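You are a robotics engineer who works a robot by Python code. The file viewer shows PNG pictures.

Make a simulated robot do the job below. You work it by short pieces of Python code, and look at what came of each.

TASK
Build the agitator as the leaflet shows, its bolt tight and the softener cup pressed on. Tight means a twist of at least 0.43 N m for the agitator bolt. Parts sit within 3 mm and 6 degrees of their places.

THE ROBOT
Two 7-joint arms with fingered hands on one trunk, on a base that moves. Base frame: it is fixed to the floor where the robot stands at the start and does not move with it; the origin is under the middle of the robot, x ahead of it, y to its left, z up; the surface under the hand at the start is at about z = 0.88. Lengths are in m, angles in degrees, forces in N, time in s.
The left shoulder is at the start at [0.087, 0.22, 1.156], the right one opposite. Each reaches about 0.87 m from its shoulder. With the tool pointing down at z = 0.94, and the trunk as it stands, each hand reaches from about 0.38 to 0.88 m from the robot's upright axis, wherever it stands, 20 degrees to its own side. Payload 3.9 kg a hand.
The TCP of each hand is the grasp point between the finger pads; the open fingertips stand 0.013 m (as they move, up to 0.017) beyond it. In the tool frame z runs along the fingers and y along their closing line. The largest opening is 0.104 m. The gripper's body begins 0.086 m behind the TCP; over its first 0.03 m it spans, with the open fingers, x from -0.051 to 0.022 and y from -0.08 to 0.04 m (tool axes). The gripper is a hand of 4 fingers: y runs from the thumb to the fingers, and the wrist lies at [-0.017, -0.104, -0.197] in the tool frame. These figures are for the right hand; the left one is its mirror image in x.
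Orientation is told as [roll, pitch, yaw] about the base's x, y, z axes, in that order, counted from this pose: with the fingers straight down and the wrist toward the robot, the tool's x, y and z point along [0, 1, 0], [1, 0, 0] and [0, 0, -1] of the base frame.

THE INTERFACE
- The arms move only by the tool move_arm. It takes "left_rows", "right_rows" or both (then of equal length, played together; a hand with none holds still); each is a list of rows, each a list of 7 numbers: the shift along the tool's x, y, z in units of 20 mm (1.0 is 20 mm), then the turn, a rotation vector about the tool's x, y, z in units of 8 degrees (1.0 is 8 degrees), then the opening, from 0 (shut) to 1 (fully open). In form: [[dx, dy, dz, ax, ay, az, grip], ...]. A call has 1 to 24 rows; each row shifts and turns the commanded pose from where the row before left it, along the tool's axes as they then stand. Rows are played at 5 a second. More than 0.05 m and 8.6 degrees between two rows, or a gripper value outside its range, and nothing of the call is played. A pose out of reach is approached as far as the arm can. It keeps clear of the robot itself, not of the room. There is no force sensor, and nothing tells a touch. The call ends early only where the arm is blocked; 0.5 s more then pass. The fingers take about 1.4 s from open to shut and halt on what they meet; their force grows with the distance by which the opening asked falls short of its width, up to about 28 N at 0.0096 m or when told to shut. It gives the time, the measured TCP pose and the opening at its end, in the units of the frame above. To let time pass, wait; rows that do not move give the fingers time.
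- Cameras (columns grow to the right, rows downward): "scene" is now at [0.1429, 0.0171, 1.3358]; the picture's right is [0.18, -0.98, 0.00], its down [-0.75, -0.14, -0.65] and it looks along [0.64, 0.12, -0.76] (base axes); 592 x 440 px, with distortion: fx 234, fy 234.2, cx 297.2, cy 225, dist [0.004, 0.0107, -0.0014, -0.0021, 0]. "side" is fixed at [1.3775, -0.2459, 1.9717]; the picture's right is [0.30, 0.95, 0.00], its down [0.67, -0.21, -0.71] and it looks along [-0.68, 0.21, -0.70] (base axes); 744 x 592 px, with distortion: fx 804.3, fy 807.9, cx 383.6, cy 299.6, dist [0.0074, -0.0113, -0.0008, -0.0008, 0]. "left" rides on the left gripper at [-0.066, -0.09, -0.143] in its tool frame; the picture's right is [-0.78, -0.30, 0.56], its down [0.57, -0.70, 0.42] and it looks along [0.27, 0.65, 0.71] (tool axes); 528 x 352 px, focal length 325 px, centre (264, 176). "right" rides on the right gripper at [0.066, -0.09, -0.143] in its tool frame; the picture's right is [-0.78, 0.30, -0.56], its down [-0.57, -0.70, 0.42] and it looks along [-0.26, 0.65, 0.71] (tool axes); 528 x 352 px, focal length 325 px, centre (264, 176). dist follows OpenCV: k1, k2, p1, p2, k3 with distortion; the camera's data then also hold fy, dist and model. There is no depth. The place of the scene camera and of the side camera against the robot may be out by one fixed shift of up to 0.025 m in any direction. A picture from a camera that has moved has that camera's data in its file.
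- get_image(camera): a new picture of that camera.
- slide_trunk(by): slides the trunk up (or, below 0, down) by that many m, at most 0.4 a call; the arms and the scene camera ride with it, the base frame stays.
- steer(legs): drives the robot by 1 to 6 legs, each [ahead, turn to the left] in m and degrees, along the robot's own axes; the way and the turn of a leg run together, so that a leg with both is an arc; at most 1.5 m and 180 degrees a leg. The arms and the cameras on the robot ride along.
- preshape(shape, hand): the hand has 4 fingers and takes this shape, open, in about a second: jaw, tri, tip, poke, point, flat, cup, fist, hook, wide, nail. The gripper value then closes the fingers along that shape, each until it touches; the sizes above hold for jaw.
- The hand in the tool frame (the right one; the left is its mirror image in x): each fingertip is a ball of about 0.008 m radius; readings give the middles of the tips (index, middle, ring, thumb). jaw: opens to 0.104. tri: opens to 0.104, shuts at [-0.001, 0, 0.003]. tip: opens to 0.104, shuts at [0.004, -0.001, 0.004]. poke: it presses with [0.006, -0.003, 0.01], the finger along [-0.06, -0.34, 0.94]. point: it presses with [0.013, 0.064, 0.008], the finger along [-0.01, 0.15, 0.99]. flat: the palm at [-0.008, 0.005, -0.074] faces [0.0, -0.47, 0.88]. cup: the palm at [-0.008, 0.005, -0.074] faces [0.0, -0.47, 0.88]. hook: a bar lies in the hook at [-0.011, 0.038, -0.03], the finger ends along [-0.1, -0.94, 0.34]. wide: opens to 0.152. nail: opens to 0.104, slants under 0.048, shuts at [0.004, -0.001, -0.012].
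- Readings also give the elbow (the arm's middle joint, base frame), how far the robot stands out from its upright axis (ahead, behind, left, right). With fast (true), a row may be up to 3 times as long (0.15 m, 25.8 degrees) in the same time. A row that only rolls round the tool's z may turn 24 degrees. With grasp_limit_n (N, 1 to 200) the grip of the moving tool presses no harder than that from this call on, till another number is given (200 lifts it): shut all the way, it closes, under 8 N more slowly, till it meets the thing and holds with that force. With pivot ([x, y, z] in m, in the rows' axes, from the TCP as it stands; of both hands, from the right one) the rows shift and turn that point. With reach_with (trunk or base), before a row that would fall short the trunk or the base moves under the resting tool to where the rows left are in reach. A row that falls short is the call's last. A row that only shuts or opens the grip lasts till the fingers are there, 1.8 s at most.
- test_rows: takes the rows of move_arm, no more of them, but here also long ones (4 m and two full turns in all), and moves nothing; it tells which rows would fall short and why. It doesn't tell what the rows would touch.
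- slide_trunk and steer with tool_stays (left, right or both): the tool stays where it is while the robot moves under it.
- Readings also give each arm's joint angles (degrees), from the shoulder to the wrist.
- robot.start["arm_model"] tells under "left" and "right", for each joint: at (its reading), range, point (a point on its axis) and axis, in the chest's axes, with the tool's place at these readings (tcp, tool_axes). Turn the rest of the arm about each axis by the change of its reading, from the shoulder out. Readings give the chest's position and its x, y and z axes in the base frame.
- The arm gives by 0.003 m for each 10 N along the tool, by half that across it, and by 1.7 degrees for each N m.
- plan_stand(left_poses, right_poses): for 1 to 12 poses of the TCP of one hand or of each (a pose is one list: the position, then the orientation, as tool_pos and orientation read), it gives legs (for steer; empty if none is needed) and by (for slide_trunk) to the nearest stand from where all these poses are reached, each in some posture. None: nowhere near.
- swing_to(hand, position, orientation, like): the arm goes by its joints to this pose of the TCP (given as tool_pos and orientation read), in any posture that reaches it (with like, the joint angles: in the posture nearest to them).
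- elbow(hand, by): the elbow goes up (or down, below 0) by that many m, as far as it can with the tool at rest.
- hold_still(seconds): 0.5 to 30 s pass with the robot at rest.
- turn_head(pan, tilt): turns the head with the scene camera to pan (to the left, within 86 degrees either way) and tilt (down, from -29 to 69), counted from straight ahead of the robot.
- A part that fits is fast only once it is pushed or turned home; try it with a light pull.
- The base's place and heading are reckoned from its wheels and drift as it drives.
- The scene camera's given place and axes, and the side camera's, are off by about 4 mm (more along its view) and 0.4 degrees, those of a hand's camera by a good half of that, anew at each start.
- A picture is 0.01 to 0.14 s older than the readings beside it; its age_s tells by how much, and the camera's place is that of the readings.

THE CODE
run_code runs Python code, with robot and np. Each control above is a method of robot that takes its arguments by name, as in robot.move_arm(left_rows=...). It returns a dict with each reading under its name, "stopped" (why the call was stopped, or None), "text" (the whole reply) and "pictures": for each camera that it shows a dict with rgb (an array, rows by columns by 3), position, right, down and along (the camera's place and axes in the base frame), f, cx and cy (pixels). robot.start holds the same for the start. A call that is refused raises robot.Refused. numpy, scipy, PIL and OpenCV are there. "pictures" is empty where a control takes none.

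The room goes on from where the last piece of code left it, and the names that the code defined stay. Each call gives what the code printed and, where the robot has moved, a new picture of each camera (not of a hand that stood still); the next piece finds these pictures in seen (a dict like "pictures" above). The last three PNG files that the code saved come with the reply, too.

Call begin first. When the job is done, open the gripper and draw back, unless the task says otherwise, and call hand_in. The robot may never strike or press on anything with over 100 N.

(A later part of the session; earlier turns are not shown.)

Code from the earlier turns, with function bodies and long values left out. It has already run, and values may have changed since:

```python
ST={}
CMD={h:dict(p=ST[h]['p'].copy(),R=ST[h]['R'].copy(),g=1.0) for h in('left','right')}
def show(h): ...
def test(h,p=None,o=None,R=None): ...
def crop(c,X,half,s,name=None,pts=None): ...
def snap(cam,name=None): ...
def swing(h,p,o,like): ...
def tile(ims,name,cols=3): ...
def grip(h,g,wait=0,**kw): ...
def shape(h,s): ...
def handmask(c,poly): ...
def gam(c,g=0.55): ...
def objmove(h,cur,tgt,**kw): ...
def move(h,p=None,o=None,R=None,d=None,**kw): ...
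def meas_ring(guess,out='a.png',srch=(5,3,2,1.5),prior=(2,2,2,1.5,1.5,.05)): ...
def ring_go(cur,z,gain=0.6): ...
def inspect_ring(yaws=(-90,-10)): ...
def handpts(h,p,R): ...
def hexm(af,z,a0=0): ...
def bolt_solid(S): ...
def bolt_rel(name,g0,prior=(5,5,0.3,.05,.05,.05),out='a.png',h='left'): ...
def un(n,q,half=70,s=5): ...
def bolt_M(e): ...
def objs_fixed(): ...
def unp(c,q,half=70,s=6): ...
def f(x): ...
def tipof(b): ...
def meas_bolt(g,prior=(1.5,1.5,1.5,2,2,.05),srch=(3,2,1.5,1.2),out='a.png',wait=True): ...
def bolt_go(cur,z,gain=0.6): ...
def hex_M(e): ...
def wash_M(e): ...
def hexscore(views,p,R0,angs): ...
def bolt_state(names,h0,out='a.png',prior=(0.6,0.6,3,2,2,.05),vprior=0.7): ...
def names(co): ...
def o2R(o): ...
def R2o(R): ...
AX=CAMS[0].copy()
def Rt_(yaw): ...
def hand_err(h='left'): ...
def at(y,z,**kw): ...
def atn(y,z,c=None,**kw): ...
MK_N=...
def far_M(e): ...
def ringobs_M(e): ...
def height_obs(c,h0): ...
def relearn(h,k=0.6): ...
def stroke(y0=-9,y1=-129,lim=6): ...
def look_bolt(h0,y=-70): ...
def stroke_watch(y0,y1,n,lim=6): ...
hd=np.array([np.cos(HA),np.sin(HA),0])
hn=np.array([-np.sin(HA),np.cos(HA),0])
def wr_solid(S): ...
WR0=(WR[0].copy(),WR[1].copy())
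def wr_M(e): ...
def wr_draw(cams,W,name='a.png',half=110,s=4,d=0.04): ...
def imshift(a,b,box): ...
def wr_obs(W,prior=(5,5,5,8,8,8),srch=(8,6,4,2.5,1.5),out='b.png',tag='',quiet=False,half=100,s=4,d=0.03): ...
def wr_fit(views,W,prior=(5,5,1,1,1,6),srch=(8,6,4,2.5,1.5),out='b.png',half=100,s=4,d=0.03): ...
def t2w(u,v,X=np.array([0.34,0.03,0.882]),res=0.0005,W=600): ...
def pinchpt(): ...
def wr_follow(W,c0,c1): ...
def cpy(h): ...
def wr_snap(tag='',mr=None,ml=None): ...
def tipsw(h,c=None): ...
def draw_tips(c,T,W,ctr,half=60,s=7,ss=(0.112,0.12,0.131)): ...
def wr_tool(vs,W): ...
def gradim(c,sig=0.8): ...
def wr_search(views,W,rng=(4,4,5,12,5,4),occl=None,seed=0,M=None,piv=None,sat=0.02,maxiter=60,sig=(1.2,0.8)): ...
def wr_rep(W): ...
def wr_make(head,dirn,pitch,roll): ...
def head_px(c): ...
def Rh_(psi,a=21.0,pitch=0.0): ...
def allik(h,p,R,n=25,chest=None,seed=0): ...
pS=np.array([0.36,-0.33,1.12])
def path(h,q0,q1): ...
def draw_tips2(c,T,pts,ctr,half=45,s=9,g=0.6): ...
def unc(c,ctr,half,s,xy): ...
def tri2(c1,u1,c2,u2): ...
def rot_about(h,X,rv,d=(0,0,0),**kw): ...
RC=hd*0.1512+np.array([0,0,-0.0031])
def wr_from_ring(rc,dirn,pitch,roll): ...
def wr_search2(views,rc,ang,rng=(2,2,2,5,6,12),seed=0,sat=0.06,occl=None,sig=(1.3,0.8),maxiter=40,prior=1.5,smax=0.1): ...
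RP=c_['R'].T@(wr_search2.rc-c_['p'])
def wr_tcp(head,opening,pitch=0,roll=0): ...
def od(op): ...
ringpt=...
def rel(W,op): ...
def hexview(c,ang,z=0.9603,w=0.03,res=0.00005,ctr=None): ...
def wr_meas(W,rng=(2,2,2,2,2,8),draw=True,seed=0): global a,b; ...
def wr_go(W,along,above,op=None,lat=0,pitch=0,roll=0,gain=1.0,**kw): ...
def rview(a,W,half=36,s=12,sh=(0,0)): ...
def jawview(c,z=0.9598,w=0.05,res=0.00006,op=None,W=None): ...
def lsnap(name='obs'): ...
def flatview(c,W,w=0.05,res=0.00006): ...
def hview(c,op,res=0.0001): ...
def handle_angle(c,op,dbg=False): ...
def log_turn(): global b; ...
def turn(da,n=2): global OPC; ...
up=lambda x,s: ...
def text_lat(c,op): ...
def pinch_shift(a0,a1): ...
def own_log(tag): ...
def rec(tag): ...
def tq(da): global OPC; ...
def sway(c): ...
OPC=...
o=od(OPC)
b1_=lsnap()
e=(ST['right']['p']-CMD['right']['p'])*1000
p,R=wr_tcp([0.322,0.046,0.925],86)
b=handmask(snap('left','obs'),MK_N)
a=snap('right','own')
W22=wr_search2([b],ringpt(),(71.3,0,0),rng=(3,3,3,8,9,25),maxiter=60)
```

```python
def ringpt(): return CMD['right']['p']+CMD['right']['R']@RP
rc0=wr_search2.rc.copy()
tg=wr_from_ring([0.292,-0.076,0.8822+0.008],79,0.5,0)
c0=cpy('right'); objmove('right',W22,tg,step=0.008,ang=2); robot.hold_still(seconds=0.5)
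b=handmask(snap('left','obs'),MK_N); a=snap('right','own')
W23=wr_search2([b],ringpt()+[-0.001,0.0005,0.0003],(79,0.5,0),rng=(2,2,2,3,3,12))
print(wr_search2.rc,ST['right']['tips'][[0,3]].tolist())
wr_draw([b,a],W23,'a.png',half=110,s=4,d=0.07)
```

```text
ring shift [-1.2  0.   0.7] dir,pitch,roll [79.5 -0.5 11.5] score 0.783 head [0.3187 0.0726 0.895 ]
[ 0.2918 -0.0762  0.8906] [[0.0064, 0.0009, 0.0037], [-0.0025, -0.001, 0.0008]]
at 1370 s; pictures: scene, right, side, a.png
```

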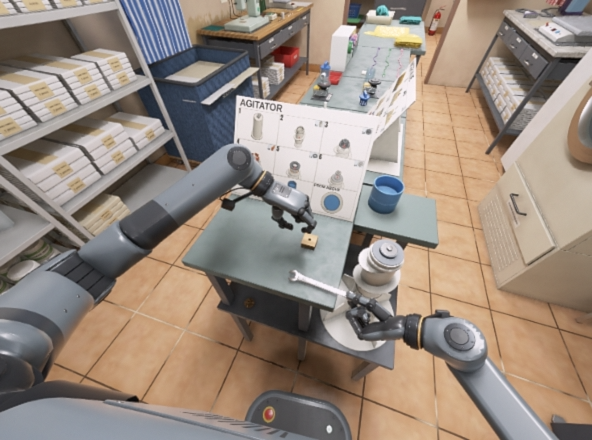

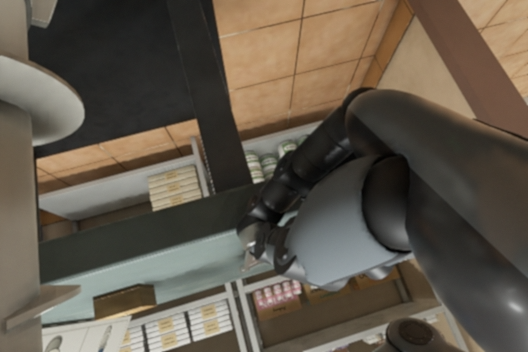

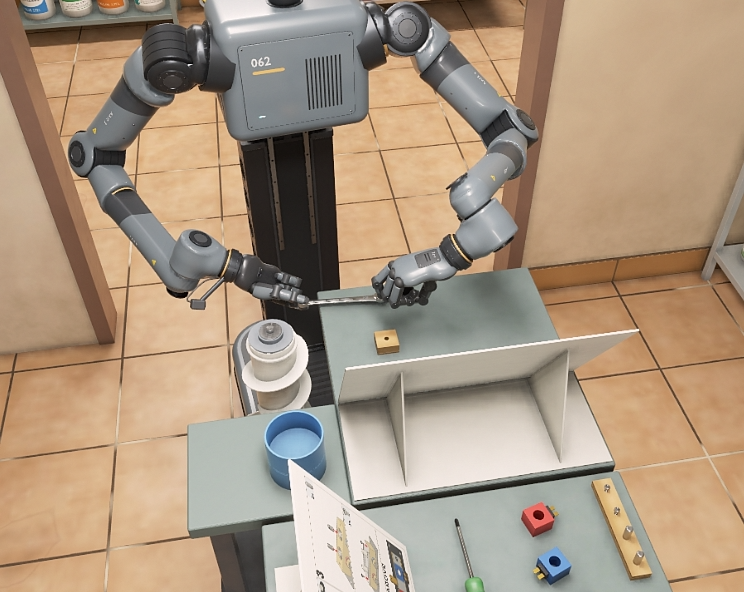

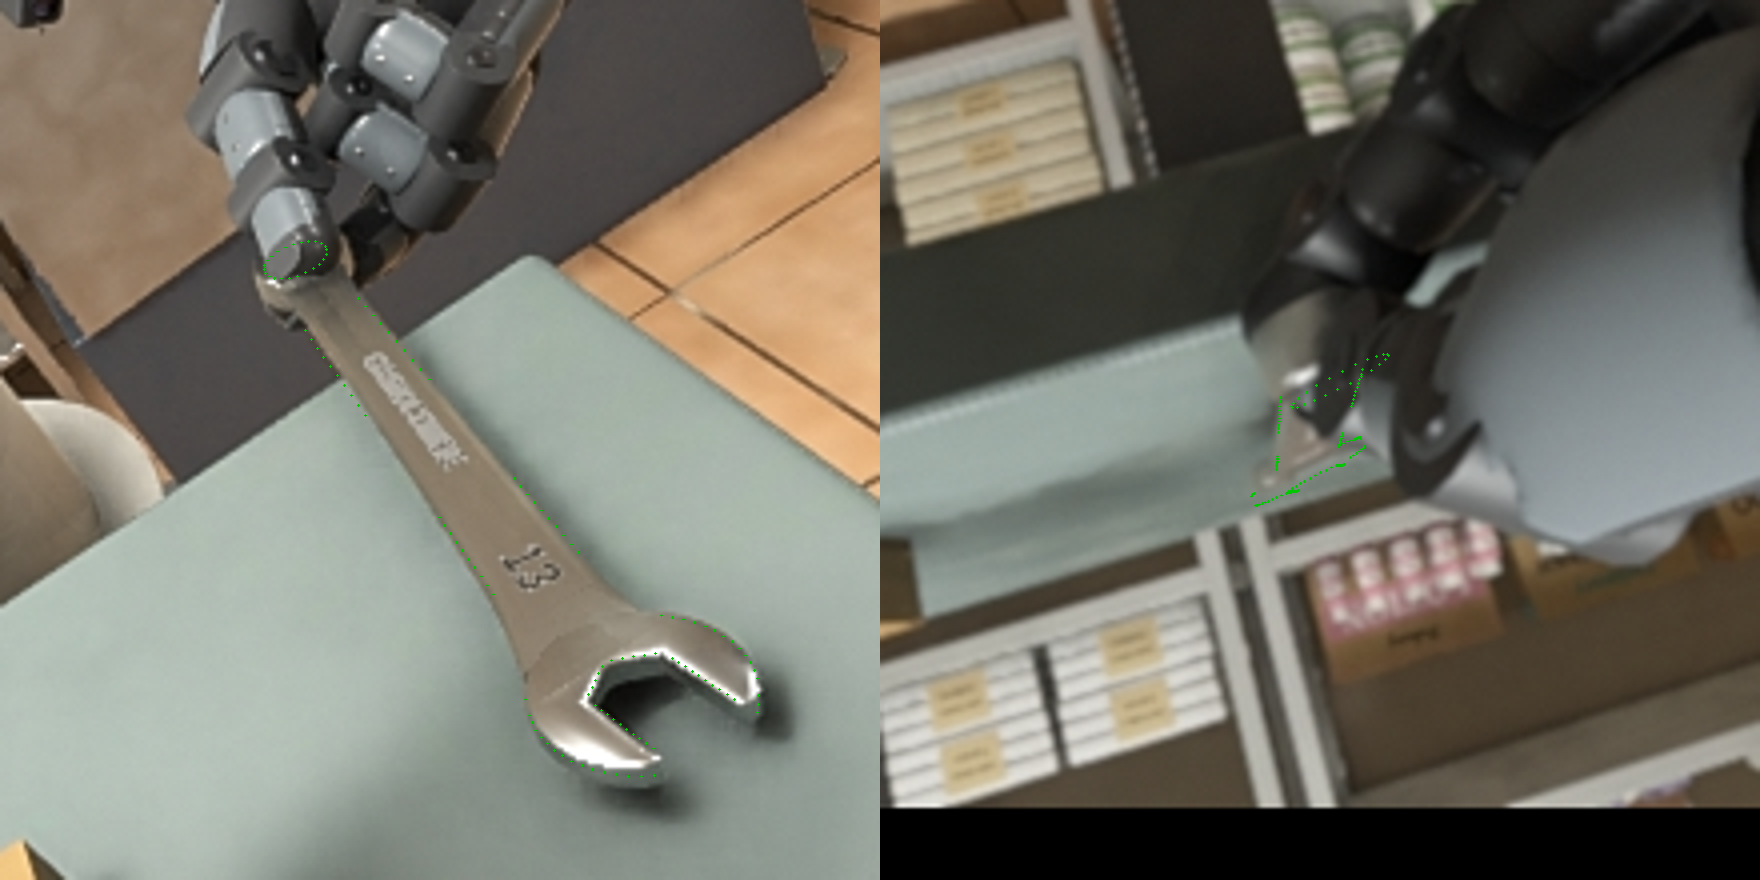

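```python
u=od(79.5)
rot_about('right',wr_search2.rc,u*8,d=[0,0,-0.0075],n=6); robot.hold_still(seconds=0.5)
b0_=snap('left')
for g_ in (0.05,0.10,0.16,0.24):
    grip('right',g_,1); print(g_,ST['right']['tips'][[0,3]].tolist())
b=handmask(snap('left','obs'),MK_N); a=snap('right','own')
ct=np.array([0.305,0.0,0.885])
tile([crop(gam(b0_,0.7),ct,110,4),crop(gam(b,0.7),ct,110,4)],'a.png')
```

```text
0.05 [[0.0074, 0.0066, 0.0029], [-0.0032, -0.0048, 0.0005]]
0.1 [[0.0082, 0.0119, 0.0052], [-0.0004, -0.0144, 0.0037]]
0.16 [[0.0083, 0.0153, 0.0051], [0.001, -0.0175, 0.0023]]
0.24 [[0.008, 0.018, 0.0048], [0.0005, -0.021, 0.004]]
at 1376 s; pictures: scene, right, side, a.png
```

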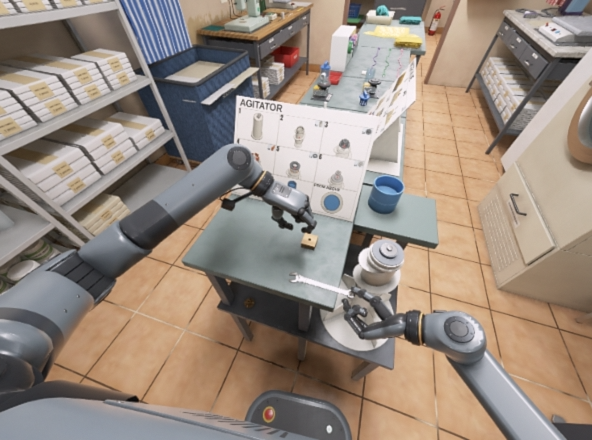

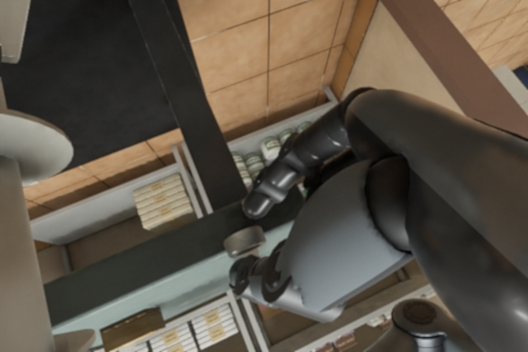

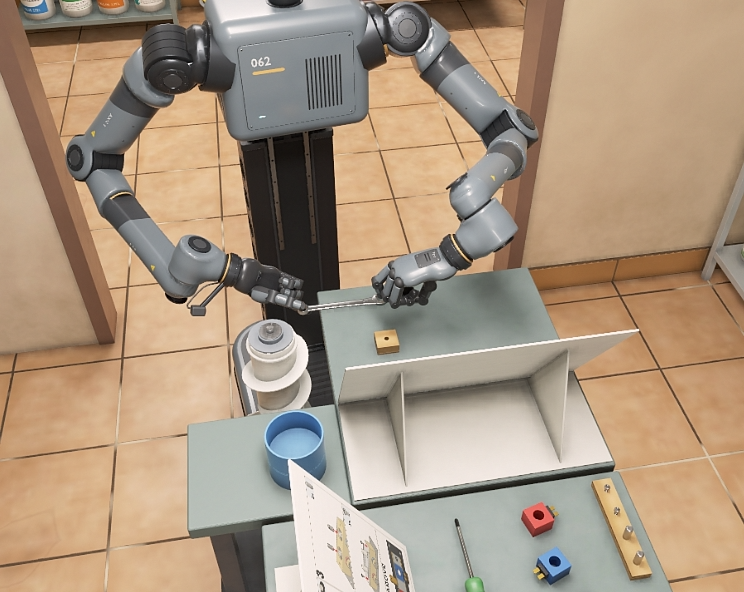

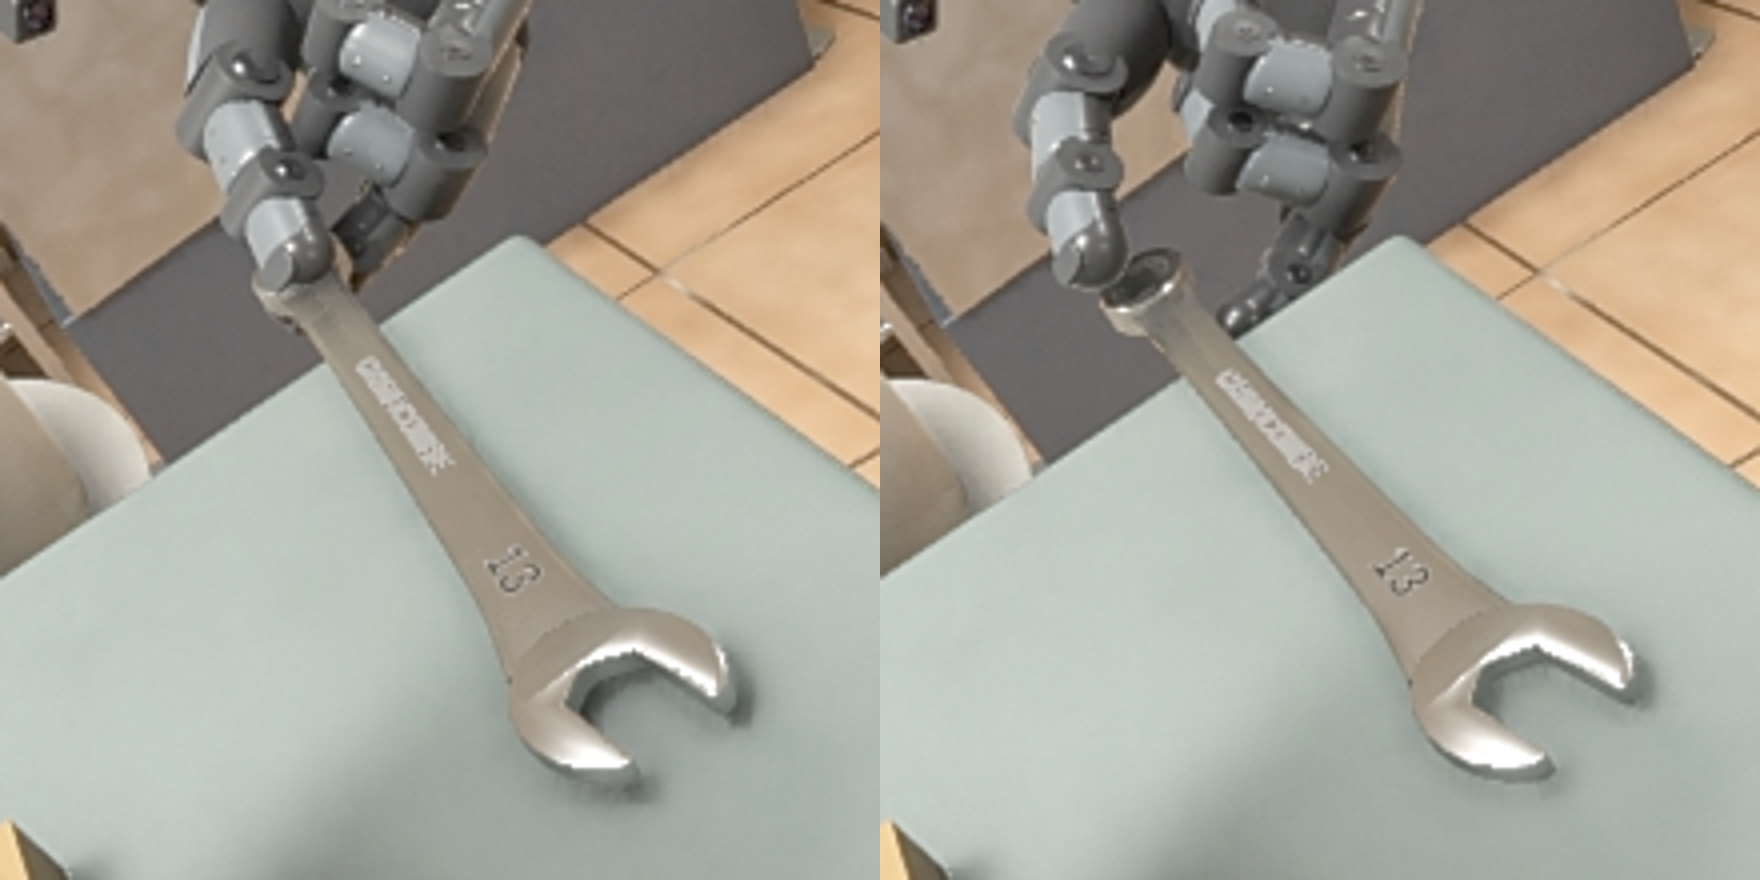

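```python
move('right',d=-0.04*od(75)+[0,0,0.001],n=4,learn=False)
move('right',[0.26,-0.22,1.0],R=Rh_(42,30))
move('right',pS,R=Rh_(40))
q0=np.array(ST['right']['q']); q1=np.array([20.3,40.3,17,121,60.9,-104.8,-6.1]); path('right',q0,q1)
swing('right',np.array([0.42,-0.34,1.12]),[0,0,30],[10,65,12,119,79,-84,-1])
b=handmask(snap('left','obs'),MK_N)
W24=wr_search([b],wr_make([0.316,0.073,0.8868],83,0,0),rng=(6,6,0.5,1,1,5)); wr_rep(W24); wr_draw([b],W24,'a.png',half=120,s=4,d=0.06)
```

```text
0.0 [ 0.359 -0.33   1.117] lowest 1.038 elbow [-0.11 -0.49  1.15] wrist [ 0.22 -0.47  1.22]
0.12 [ 0.414 -0.351  1.233] lowest 1.143 elbow [-0.1  -0.48  1.13] wrist [ 0.23 -0.48  1.24]
0.25 [ 0.441 -0.414  1.319] lowest 1.217 elbow [-0.07 -0.48  1.11] wrist [ 0.24 -0.48  1.26]
0.38 [ 0.454 -0.491  1.348] lowest 1.207 elbow [-0.05 -0.47  1.09] wrist [ 0.25 -0.48  1.27]
0.5 [ 0.468 -0.545  1.319] lowest 1.194 elbow [-0.03 -0.46  1.08] wrist [ 0.26 -0.48  1.28]
0.62 [ 0.484 -0.55   1.255] lowest 1.189 elbow [ 0.   -0.45  1.07] wrist [ 0.28 -0.47  1.28]
0.75 [ 0.489 -0.502  1.187] lowest 1.143 elbow [ 0.03 -0.44  1.06] wrist [ 0.3  -0.46  1.29]
0.88 [ 0.47  -0.421  1.138] lowest 1.108 elbow [ 0.06 -0.42  1.06] wrist [ 0.32 -0.44  1.3 ]
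1.0 [ 0.42  -0.342  1.119] lowest 1.106 elbow [ 0.09 -0.41  1.06] wrist [ 0.34 -0.41  1.31]
right p [ 0.4195 -0.3404  1.1195] o [-0.1  0.1 29.8] gap 0.0218 q [12.1, 66.4, 10.5, 121.2, 78.8, -83.7, 2.2] elb [0.0384, -0.4855, 1.1441] t 1384.9
None [-0.5 -0.4 -0.5]
search [ 2.1 -3.5  0.2  0.3  0.4  0. ] score 0.873
head [0.3181 0.0695 0.887 ] pitch(handle up) -0.4 roll 0.3 handle dir 83.0 opening 97.7
at 1385 s; pictures: scene, right, side, a.png
```

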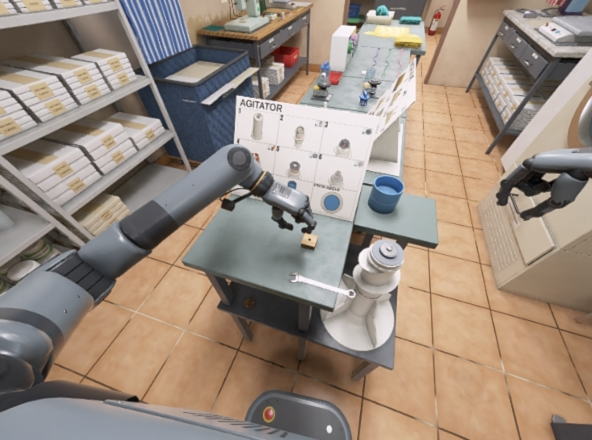

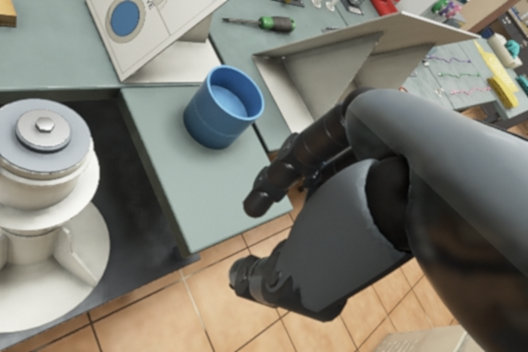

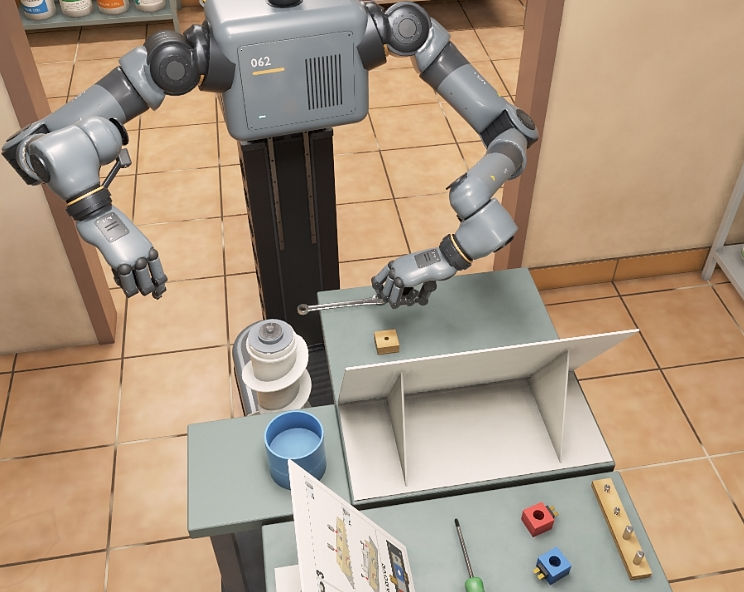

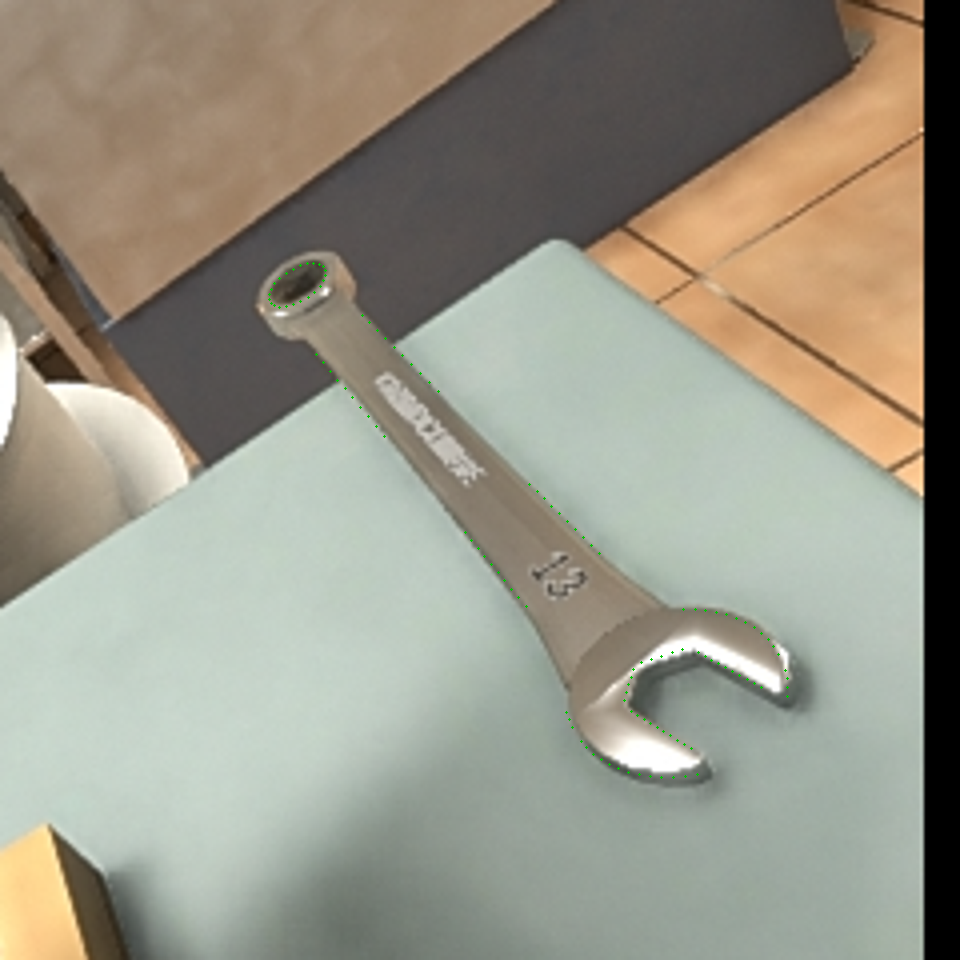

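```python
shape('right','nail'); grip('right',0.24,0,grasp_limit_n=5)
move('left',d=[0.004,0.06,0.0],n=3)
move('right',[0.40,-0.2,1.05],R=Rt_(20)); move('right',[0.37,-0.04,1.01],R=Rt_(10))
G=W24[0]+W24[1]@(hd*0.088+hn*0.0005); R_=Rt_(-20); offn_=np.array([0.0044,-0.0012,0])
p_=np.array([G[0],G[1],0.876])-R_@offn_; print(G,p_)
move('right',p_+[0,0,0.04],R=R_); move('right',p_+[0,0,0.012],R=R_,n=3,learn=False); robot.hold_still(seconds=0.5); show('right')
vs=wr_snap(); W25=wr_fit(vs,W24,prior=(2,2,.5,.5,.5,1),srch=(4,2.5,1.5),out=None)
T=tipsw('right',vs[0])[[0,3]]; print(T.mean(0),G)
tile([draw_tips(vs[1],T,W25,G),draw_tips(vs[0],T,W25,G+[0,0.01,0])],'a.png')
```

```text
[ 0.3079 -0.0179  0.8864] [ 0.3076 -0.0224  0.876 ]
right p [ 0.3076 -0.0235  0.8862] o [  0.1  -1.  -20. ] gap 0.0246 q [23.4, 28.1, -70.6, 122.7, -7.4, -106.3, 94.5] elb [0.1018, -0.3271, 1.0032] t 1394.8
wr [0.3187 0.0695 0.8873] rpy [-0.2 -0.7 97.6] n [64, 110]
view shifts [[-1.1, -0.6, 0.0], [1.0, 0.6, -0.6]]
pitch(handle up) -0.8 roll 0.0 at s=71 [ 0.31   -0.001   0.8864] handle dir 82.9
[ 0.3071 -0.017   0.8998] [ 0.3079 -0.0179  0.8864]
at 1395 s; pictures: scene, right, left, side, a.png
```

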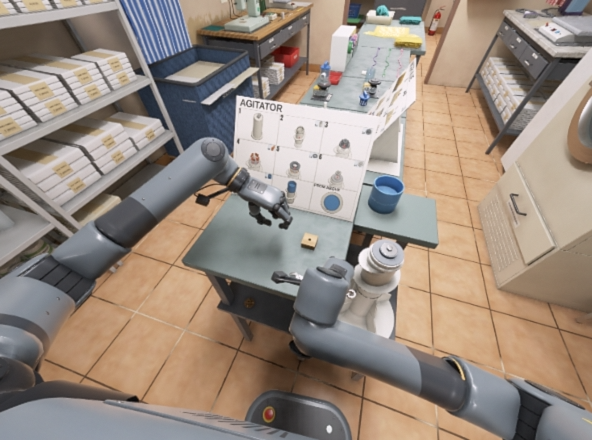

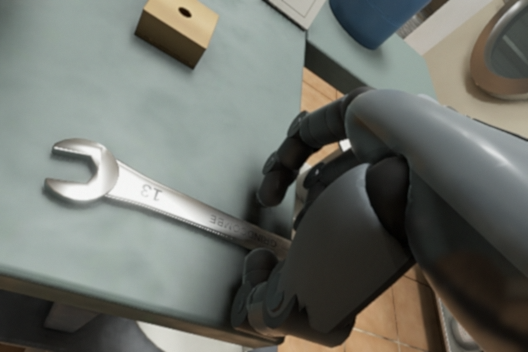

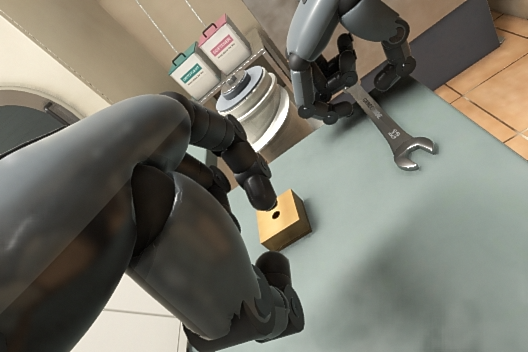

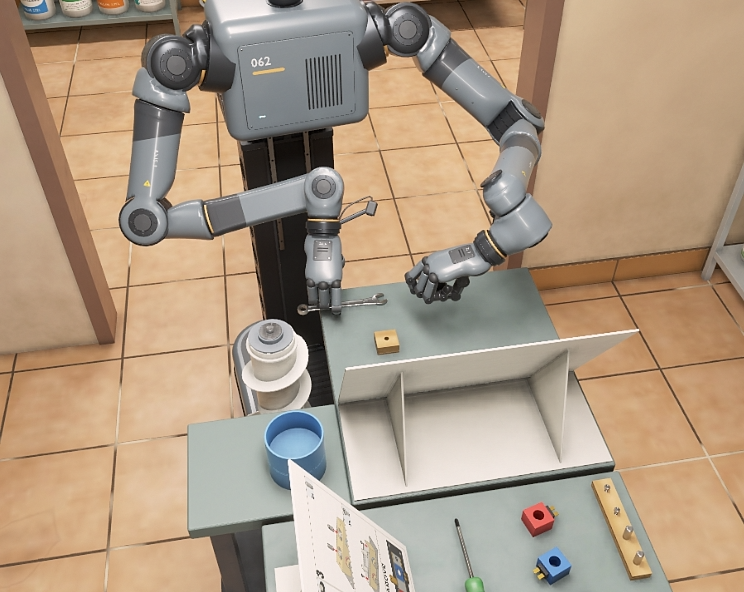

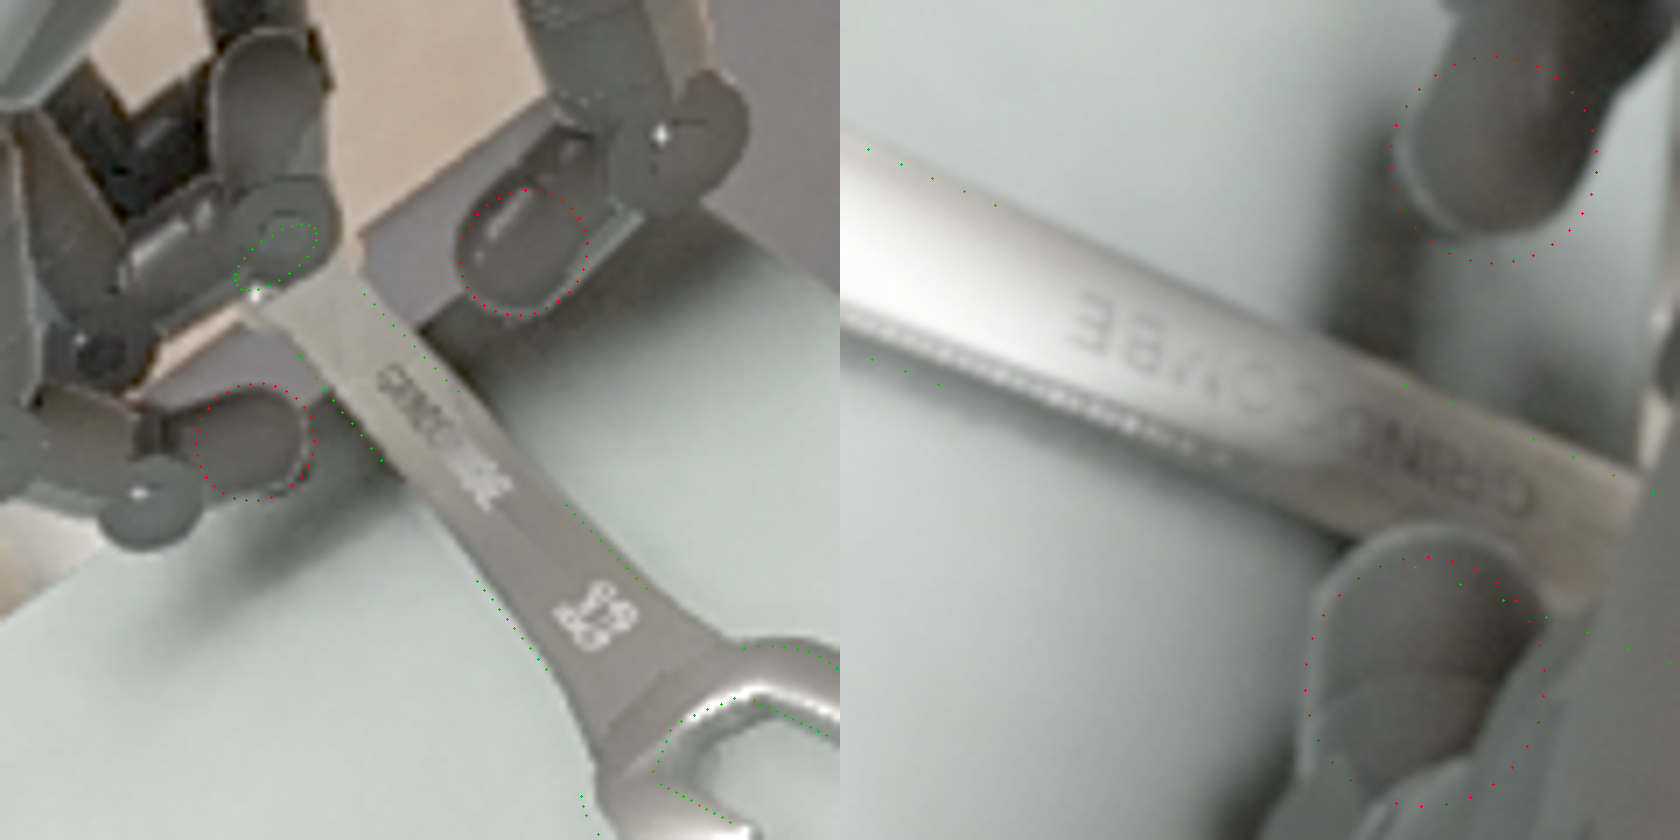

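```python
move('right',p_+[0,0,-0.0005],R=R_,n=4,learn=False); robot.hold_still(seconds=0.5)
grip('right',0.0,3,grasp_limit_n=5); print(ST['right']['gap'],ST['right']['tips'][[0,3]].tolist())
move('right',d=[0,0,0.009],n=3,learn=False); robot.hold_still(seconds=0.5); print(ST['right']['gap'],ST['right']['tips'][[0,3]].tolist())
vs=wr_snap(); W26=wr_search(vs,wr_make([0.3187,0.0695,0.888],83,3,0),rng=(4,4,2,10,4,4)); wr_rep(W26); print('ring',W26[0]+W26[1]@RC)
wr_draw(vs,W26,'a.png',half=110,s=4,d=0.06)
```

```text
0.0088 [[0.0082, 0.0087, -0.0126], [-0.0009, -0.0159, -0.0145]]
0.0064 [[0.0084, 0.0075, -0.0117], [0.0005, -0.0149, -0.0123]]
search [-0.4  1.1  2.5  4.3  3.  -0.5] score 0.781
head [0.3183 0.0706 0.8905] pitch(handle up) -0.1 roll 4.3 handle dir 82.6 opening 97.3
ring [ 0.2991 -0.0794  0.8873]
at 1400 s; pictures: scene, right, side, a.png
```

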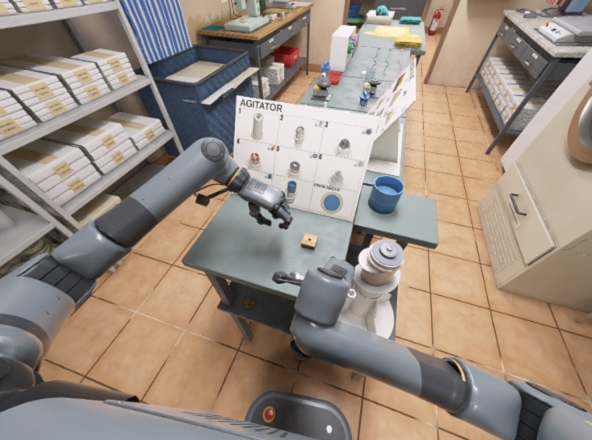

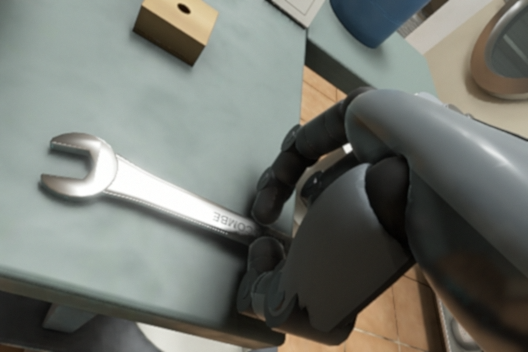

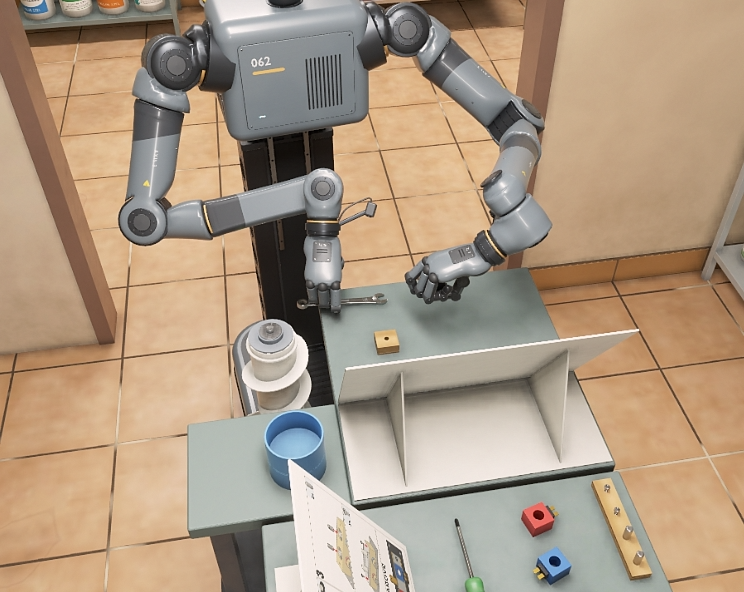

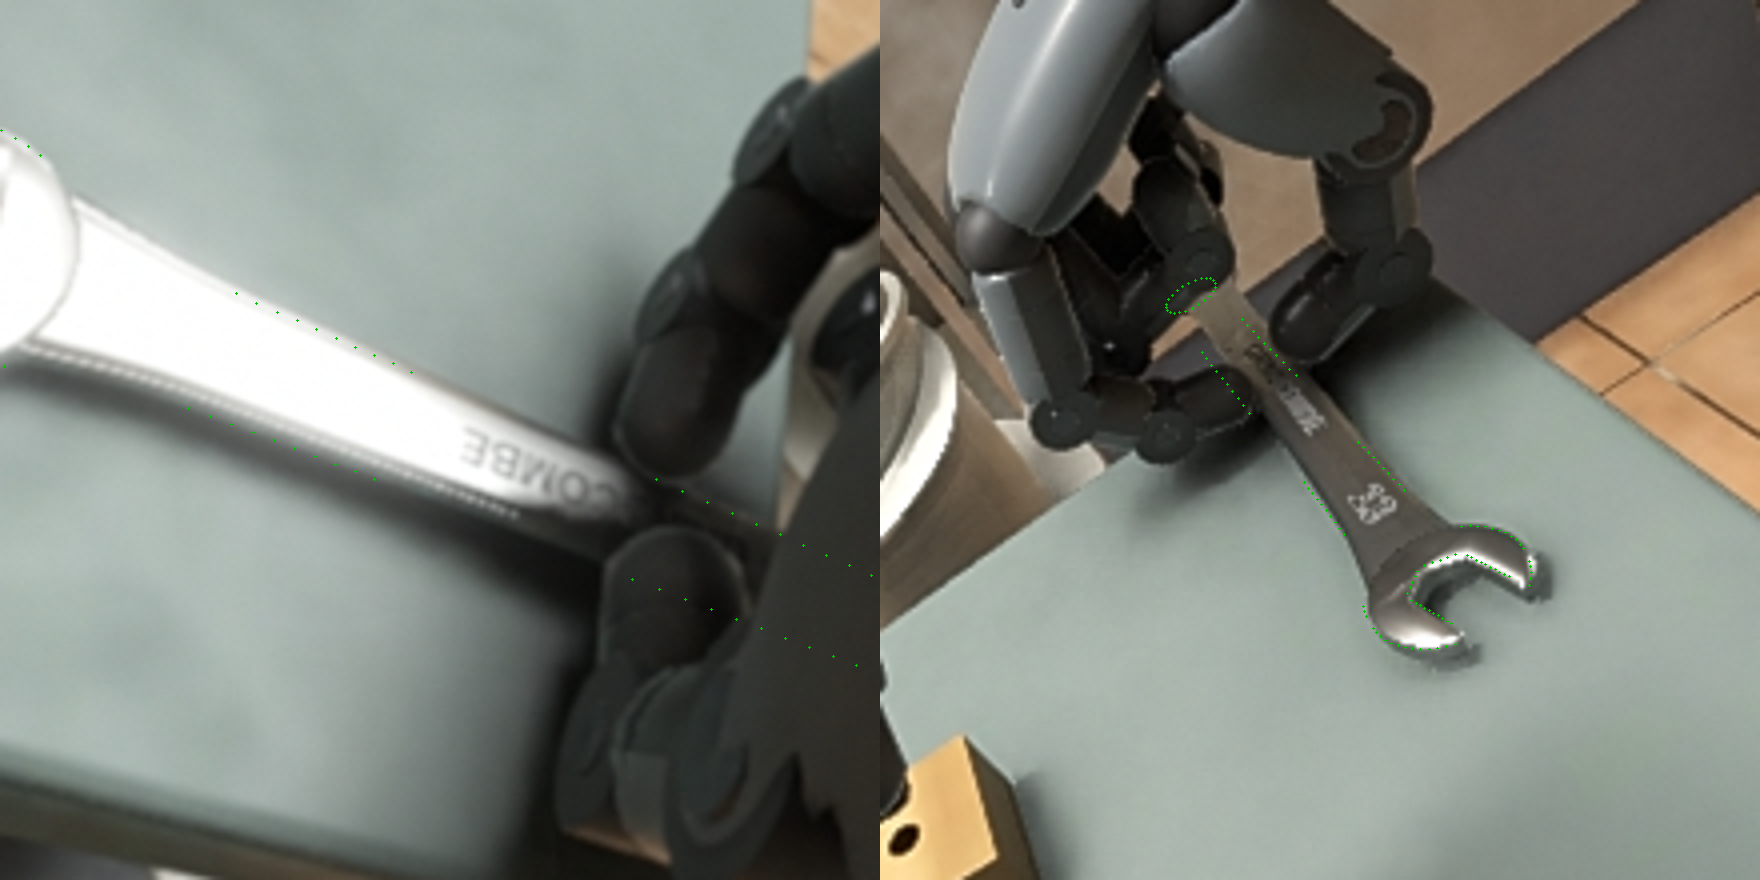

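```python
move('right',d=[0.002,0.042,0.001],n=10,learn=False); robot.hold_still(seconds=0.5)
vs=wr_snap(); W27=wr_search(vs,wr_make([0.321,0.1115,0.888],83,4.5,0),rng=(8,4,1.5,8,2,6)); wr_rep(W27)
wr_draw(vs,W27,'a.png',half=110,s=4,d=0.05)
```

```text
search [-2.1 -0.3  0.4  4.  -1.7 -0.5] score 0.704
head [0.3189 0.1112 0.8884] pitch(handle up) 6.2 roll 4.0 handle dir 82.5 opening 97.2
at 1403 s; pictures: scene, right, side, a.png
```

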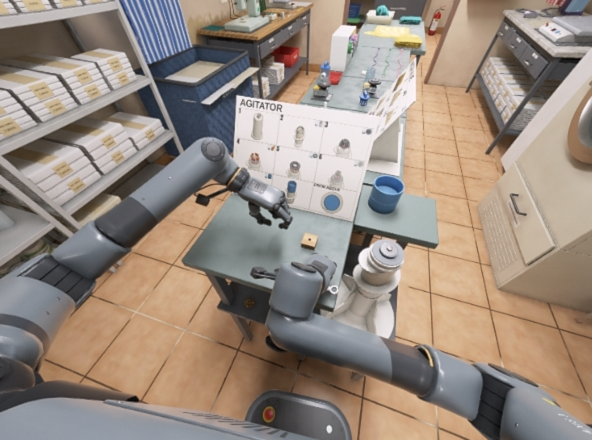

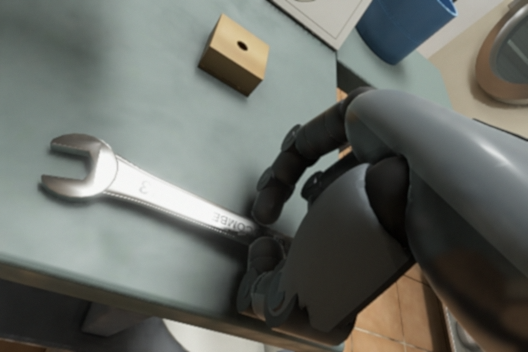

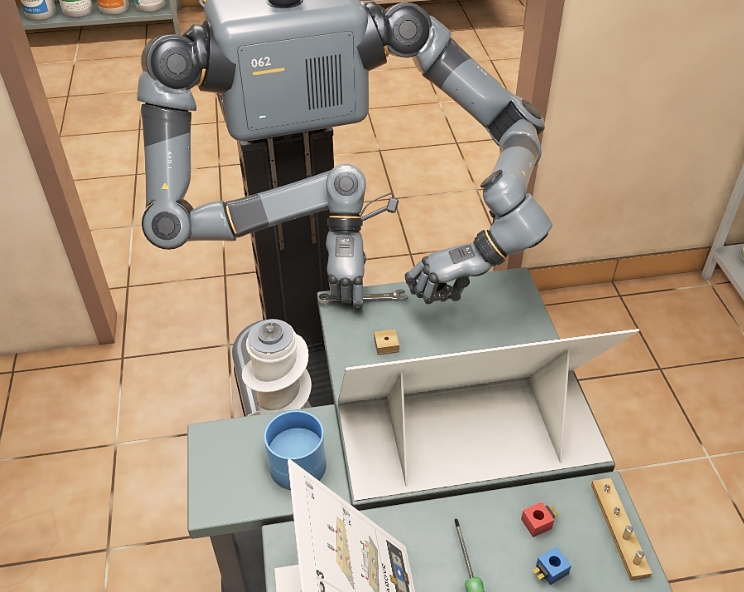

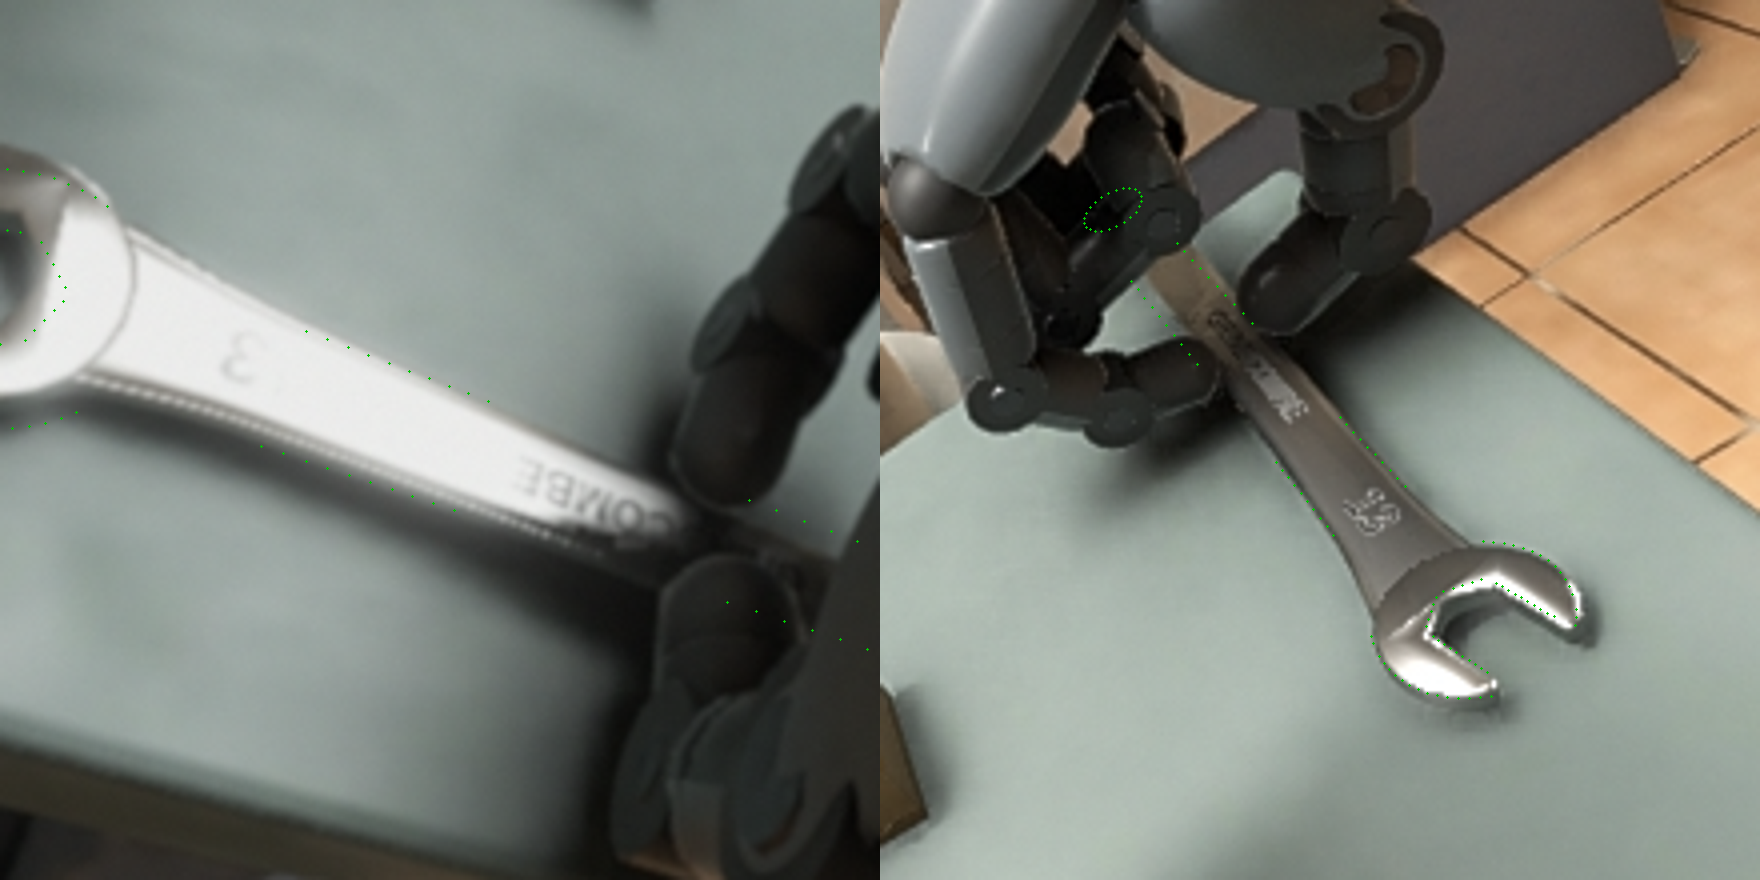

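```python
move('left',d=[0.002,0.03,0.0],n=2)
move('right',d=[-0.001,0.040,0.0],n=10,learn=False)
move('right',d=[0,0,-0.0085],n=4,learn=False); robot.hold_still(seconds=0.5)
grip('right',0.12,1); grip('right',0.24,1)
move('right',d=[0,0,0.04],n=4,learn=False); robot.hold_still(seconds=0.5)
vs=wr_snap(); W28=wr_search(vs[1:],wr_make([0.318,0.151,0.8873],83,0.5,0),rng=(6,6,.5,1,1,5)); wr_rep(W28); print('first place',WR0[0])
wr_draw(vs,W28,'a.png',half=140,s=3,d=0.06)
```

```text
search [ 0.7 -1.6  0.4 -2.3 -0.4 -2.2] score 0.887
head [0.3187 0.1494 0.8877] pitch(handle up) 0.9 roll -2.3 handle dir 80.8 opening 95.5
first place [0.3164 0.1513 0.8873]
at 1411 s; pictures: scene, right, left, side, a.png
```

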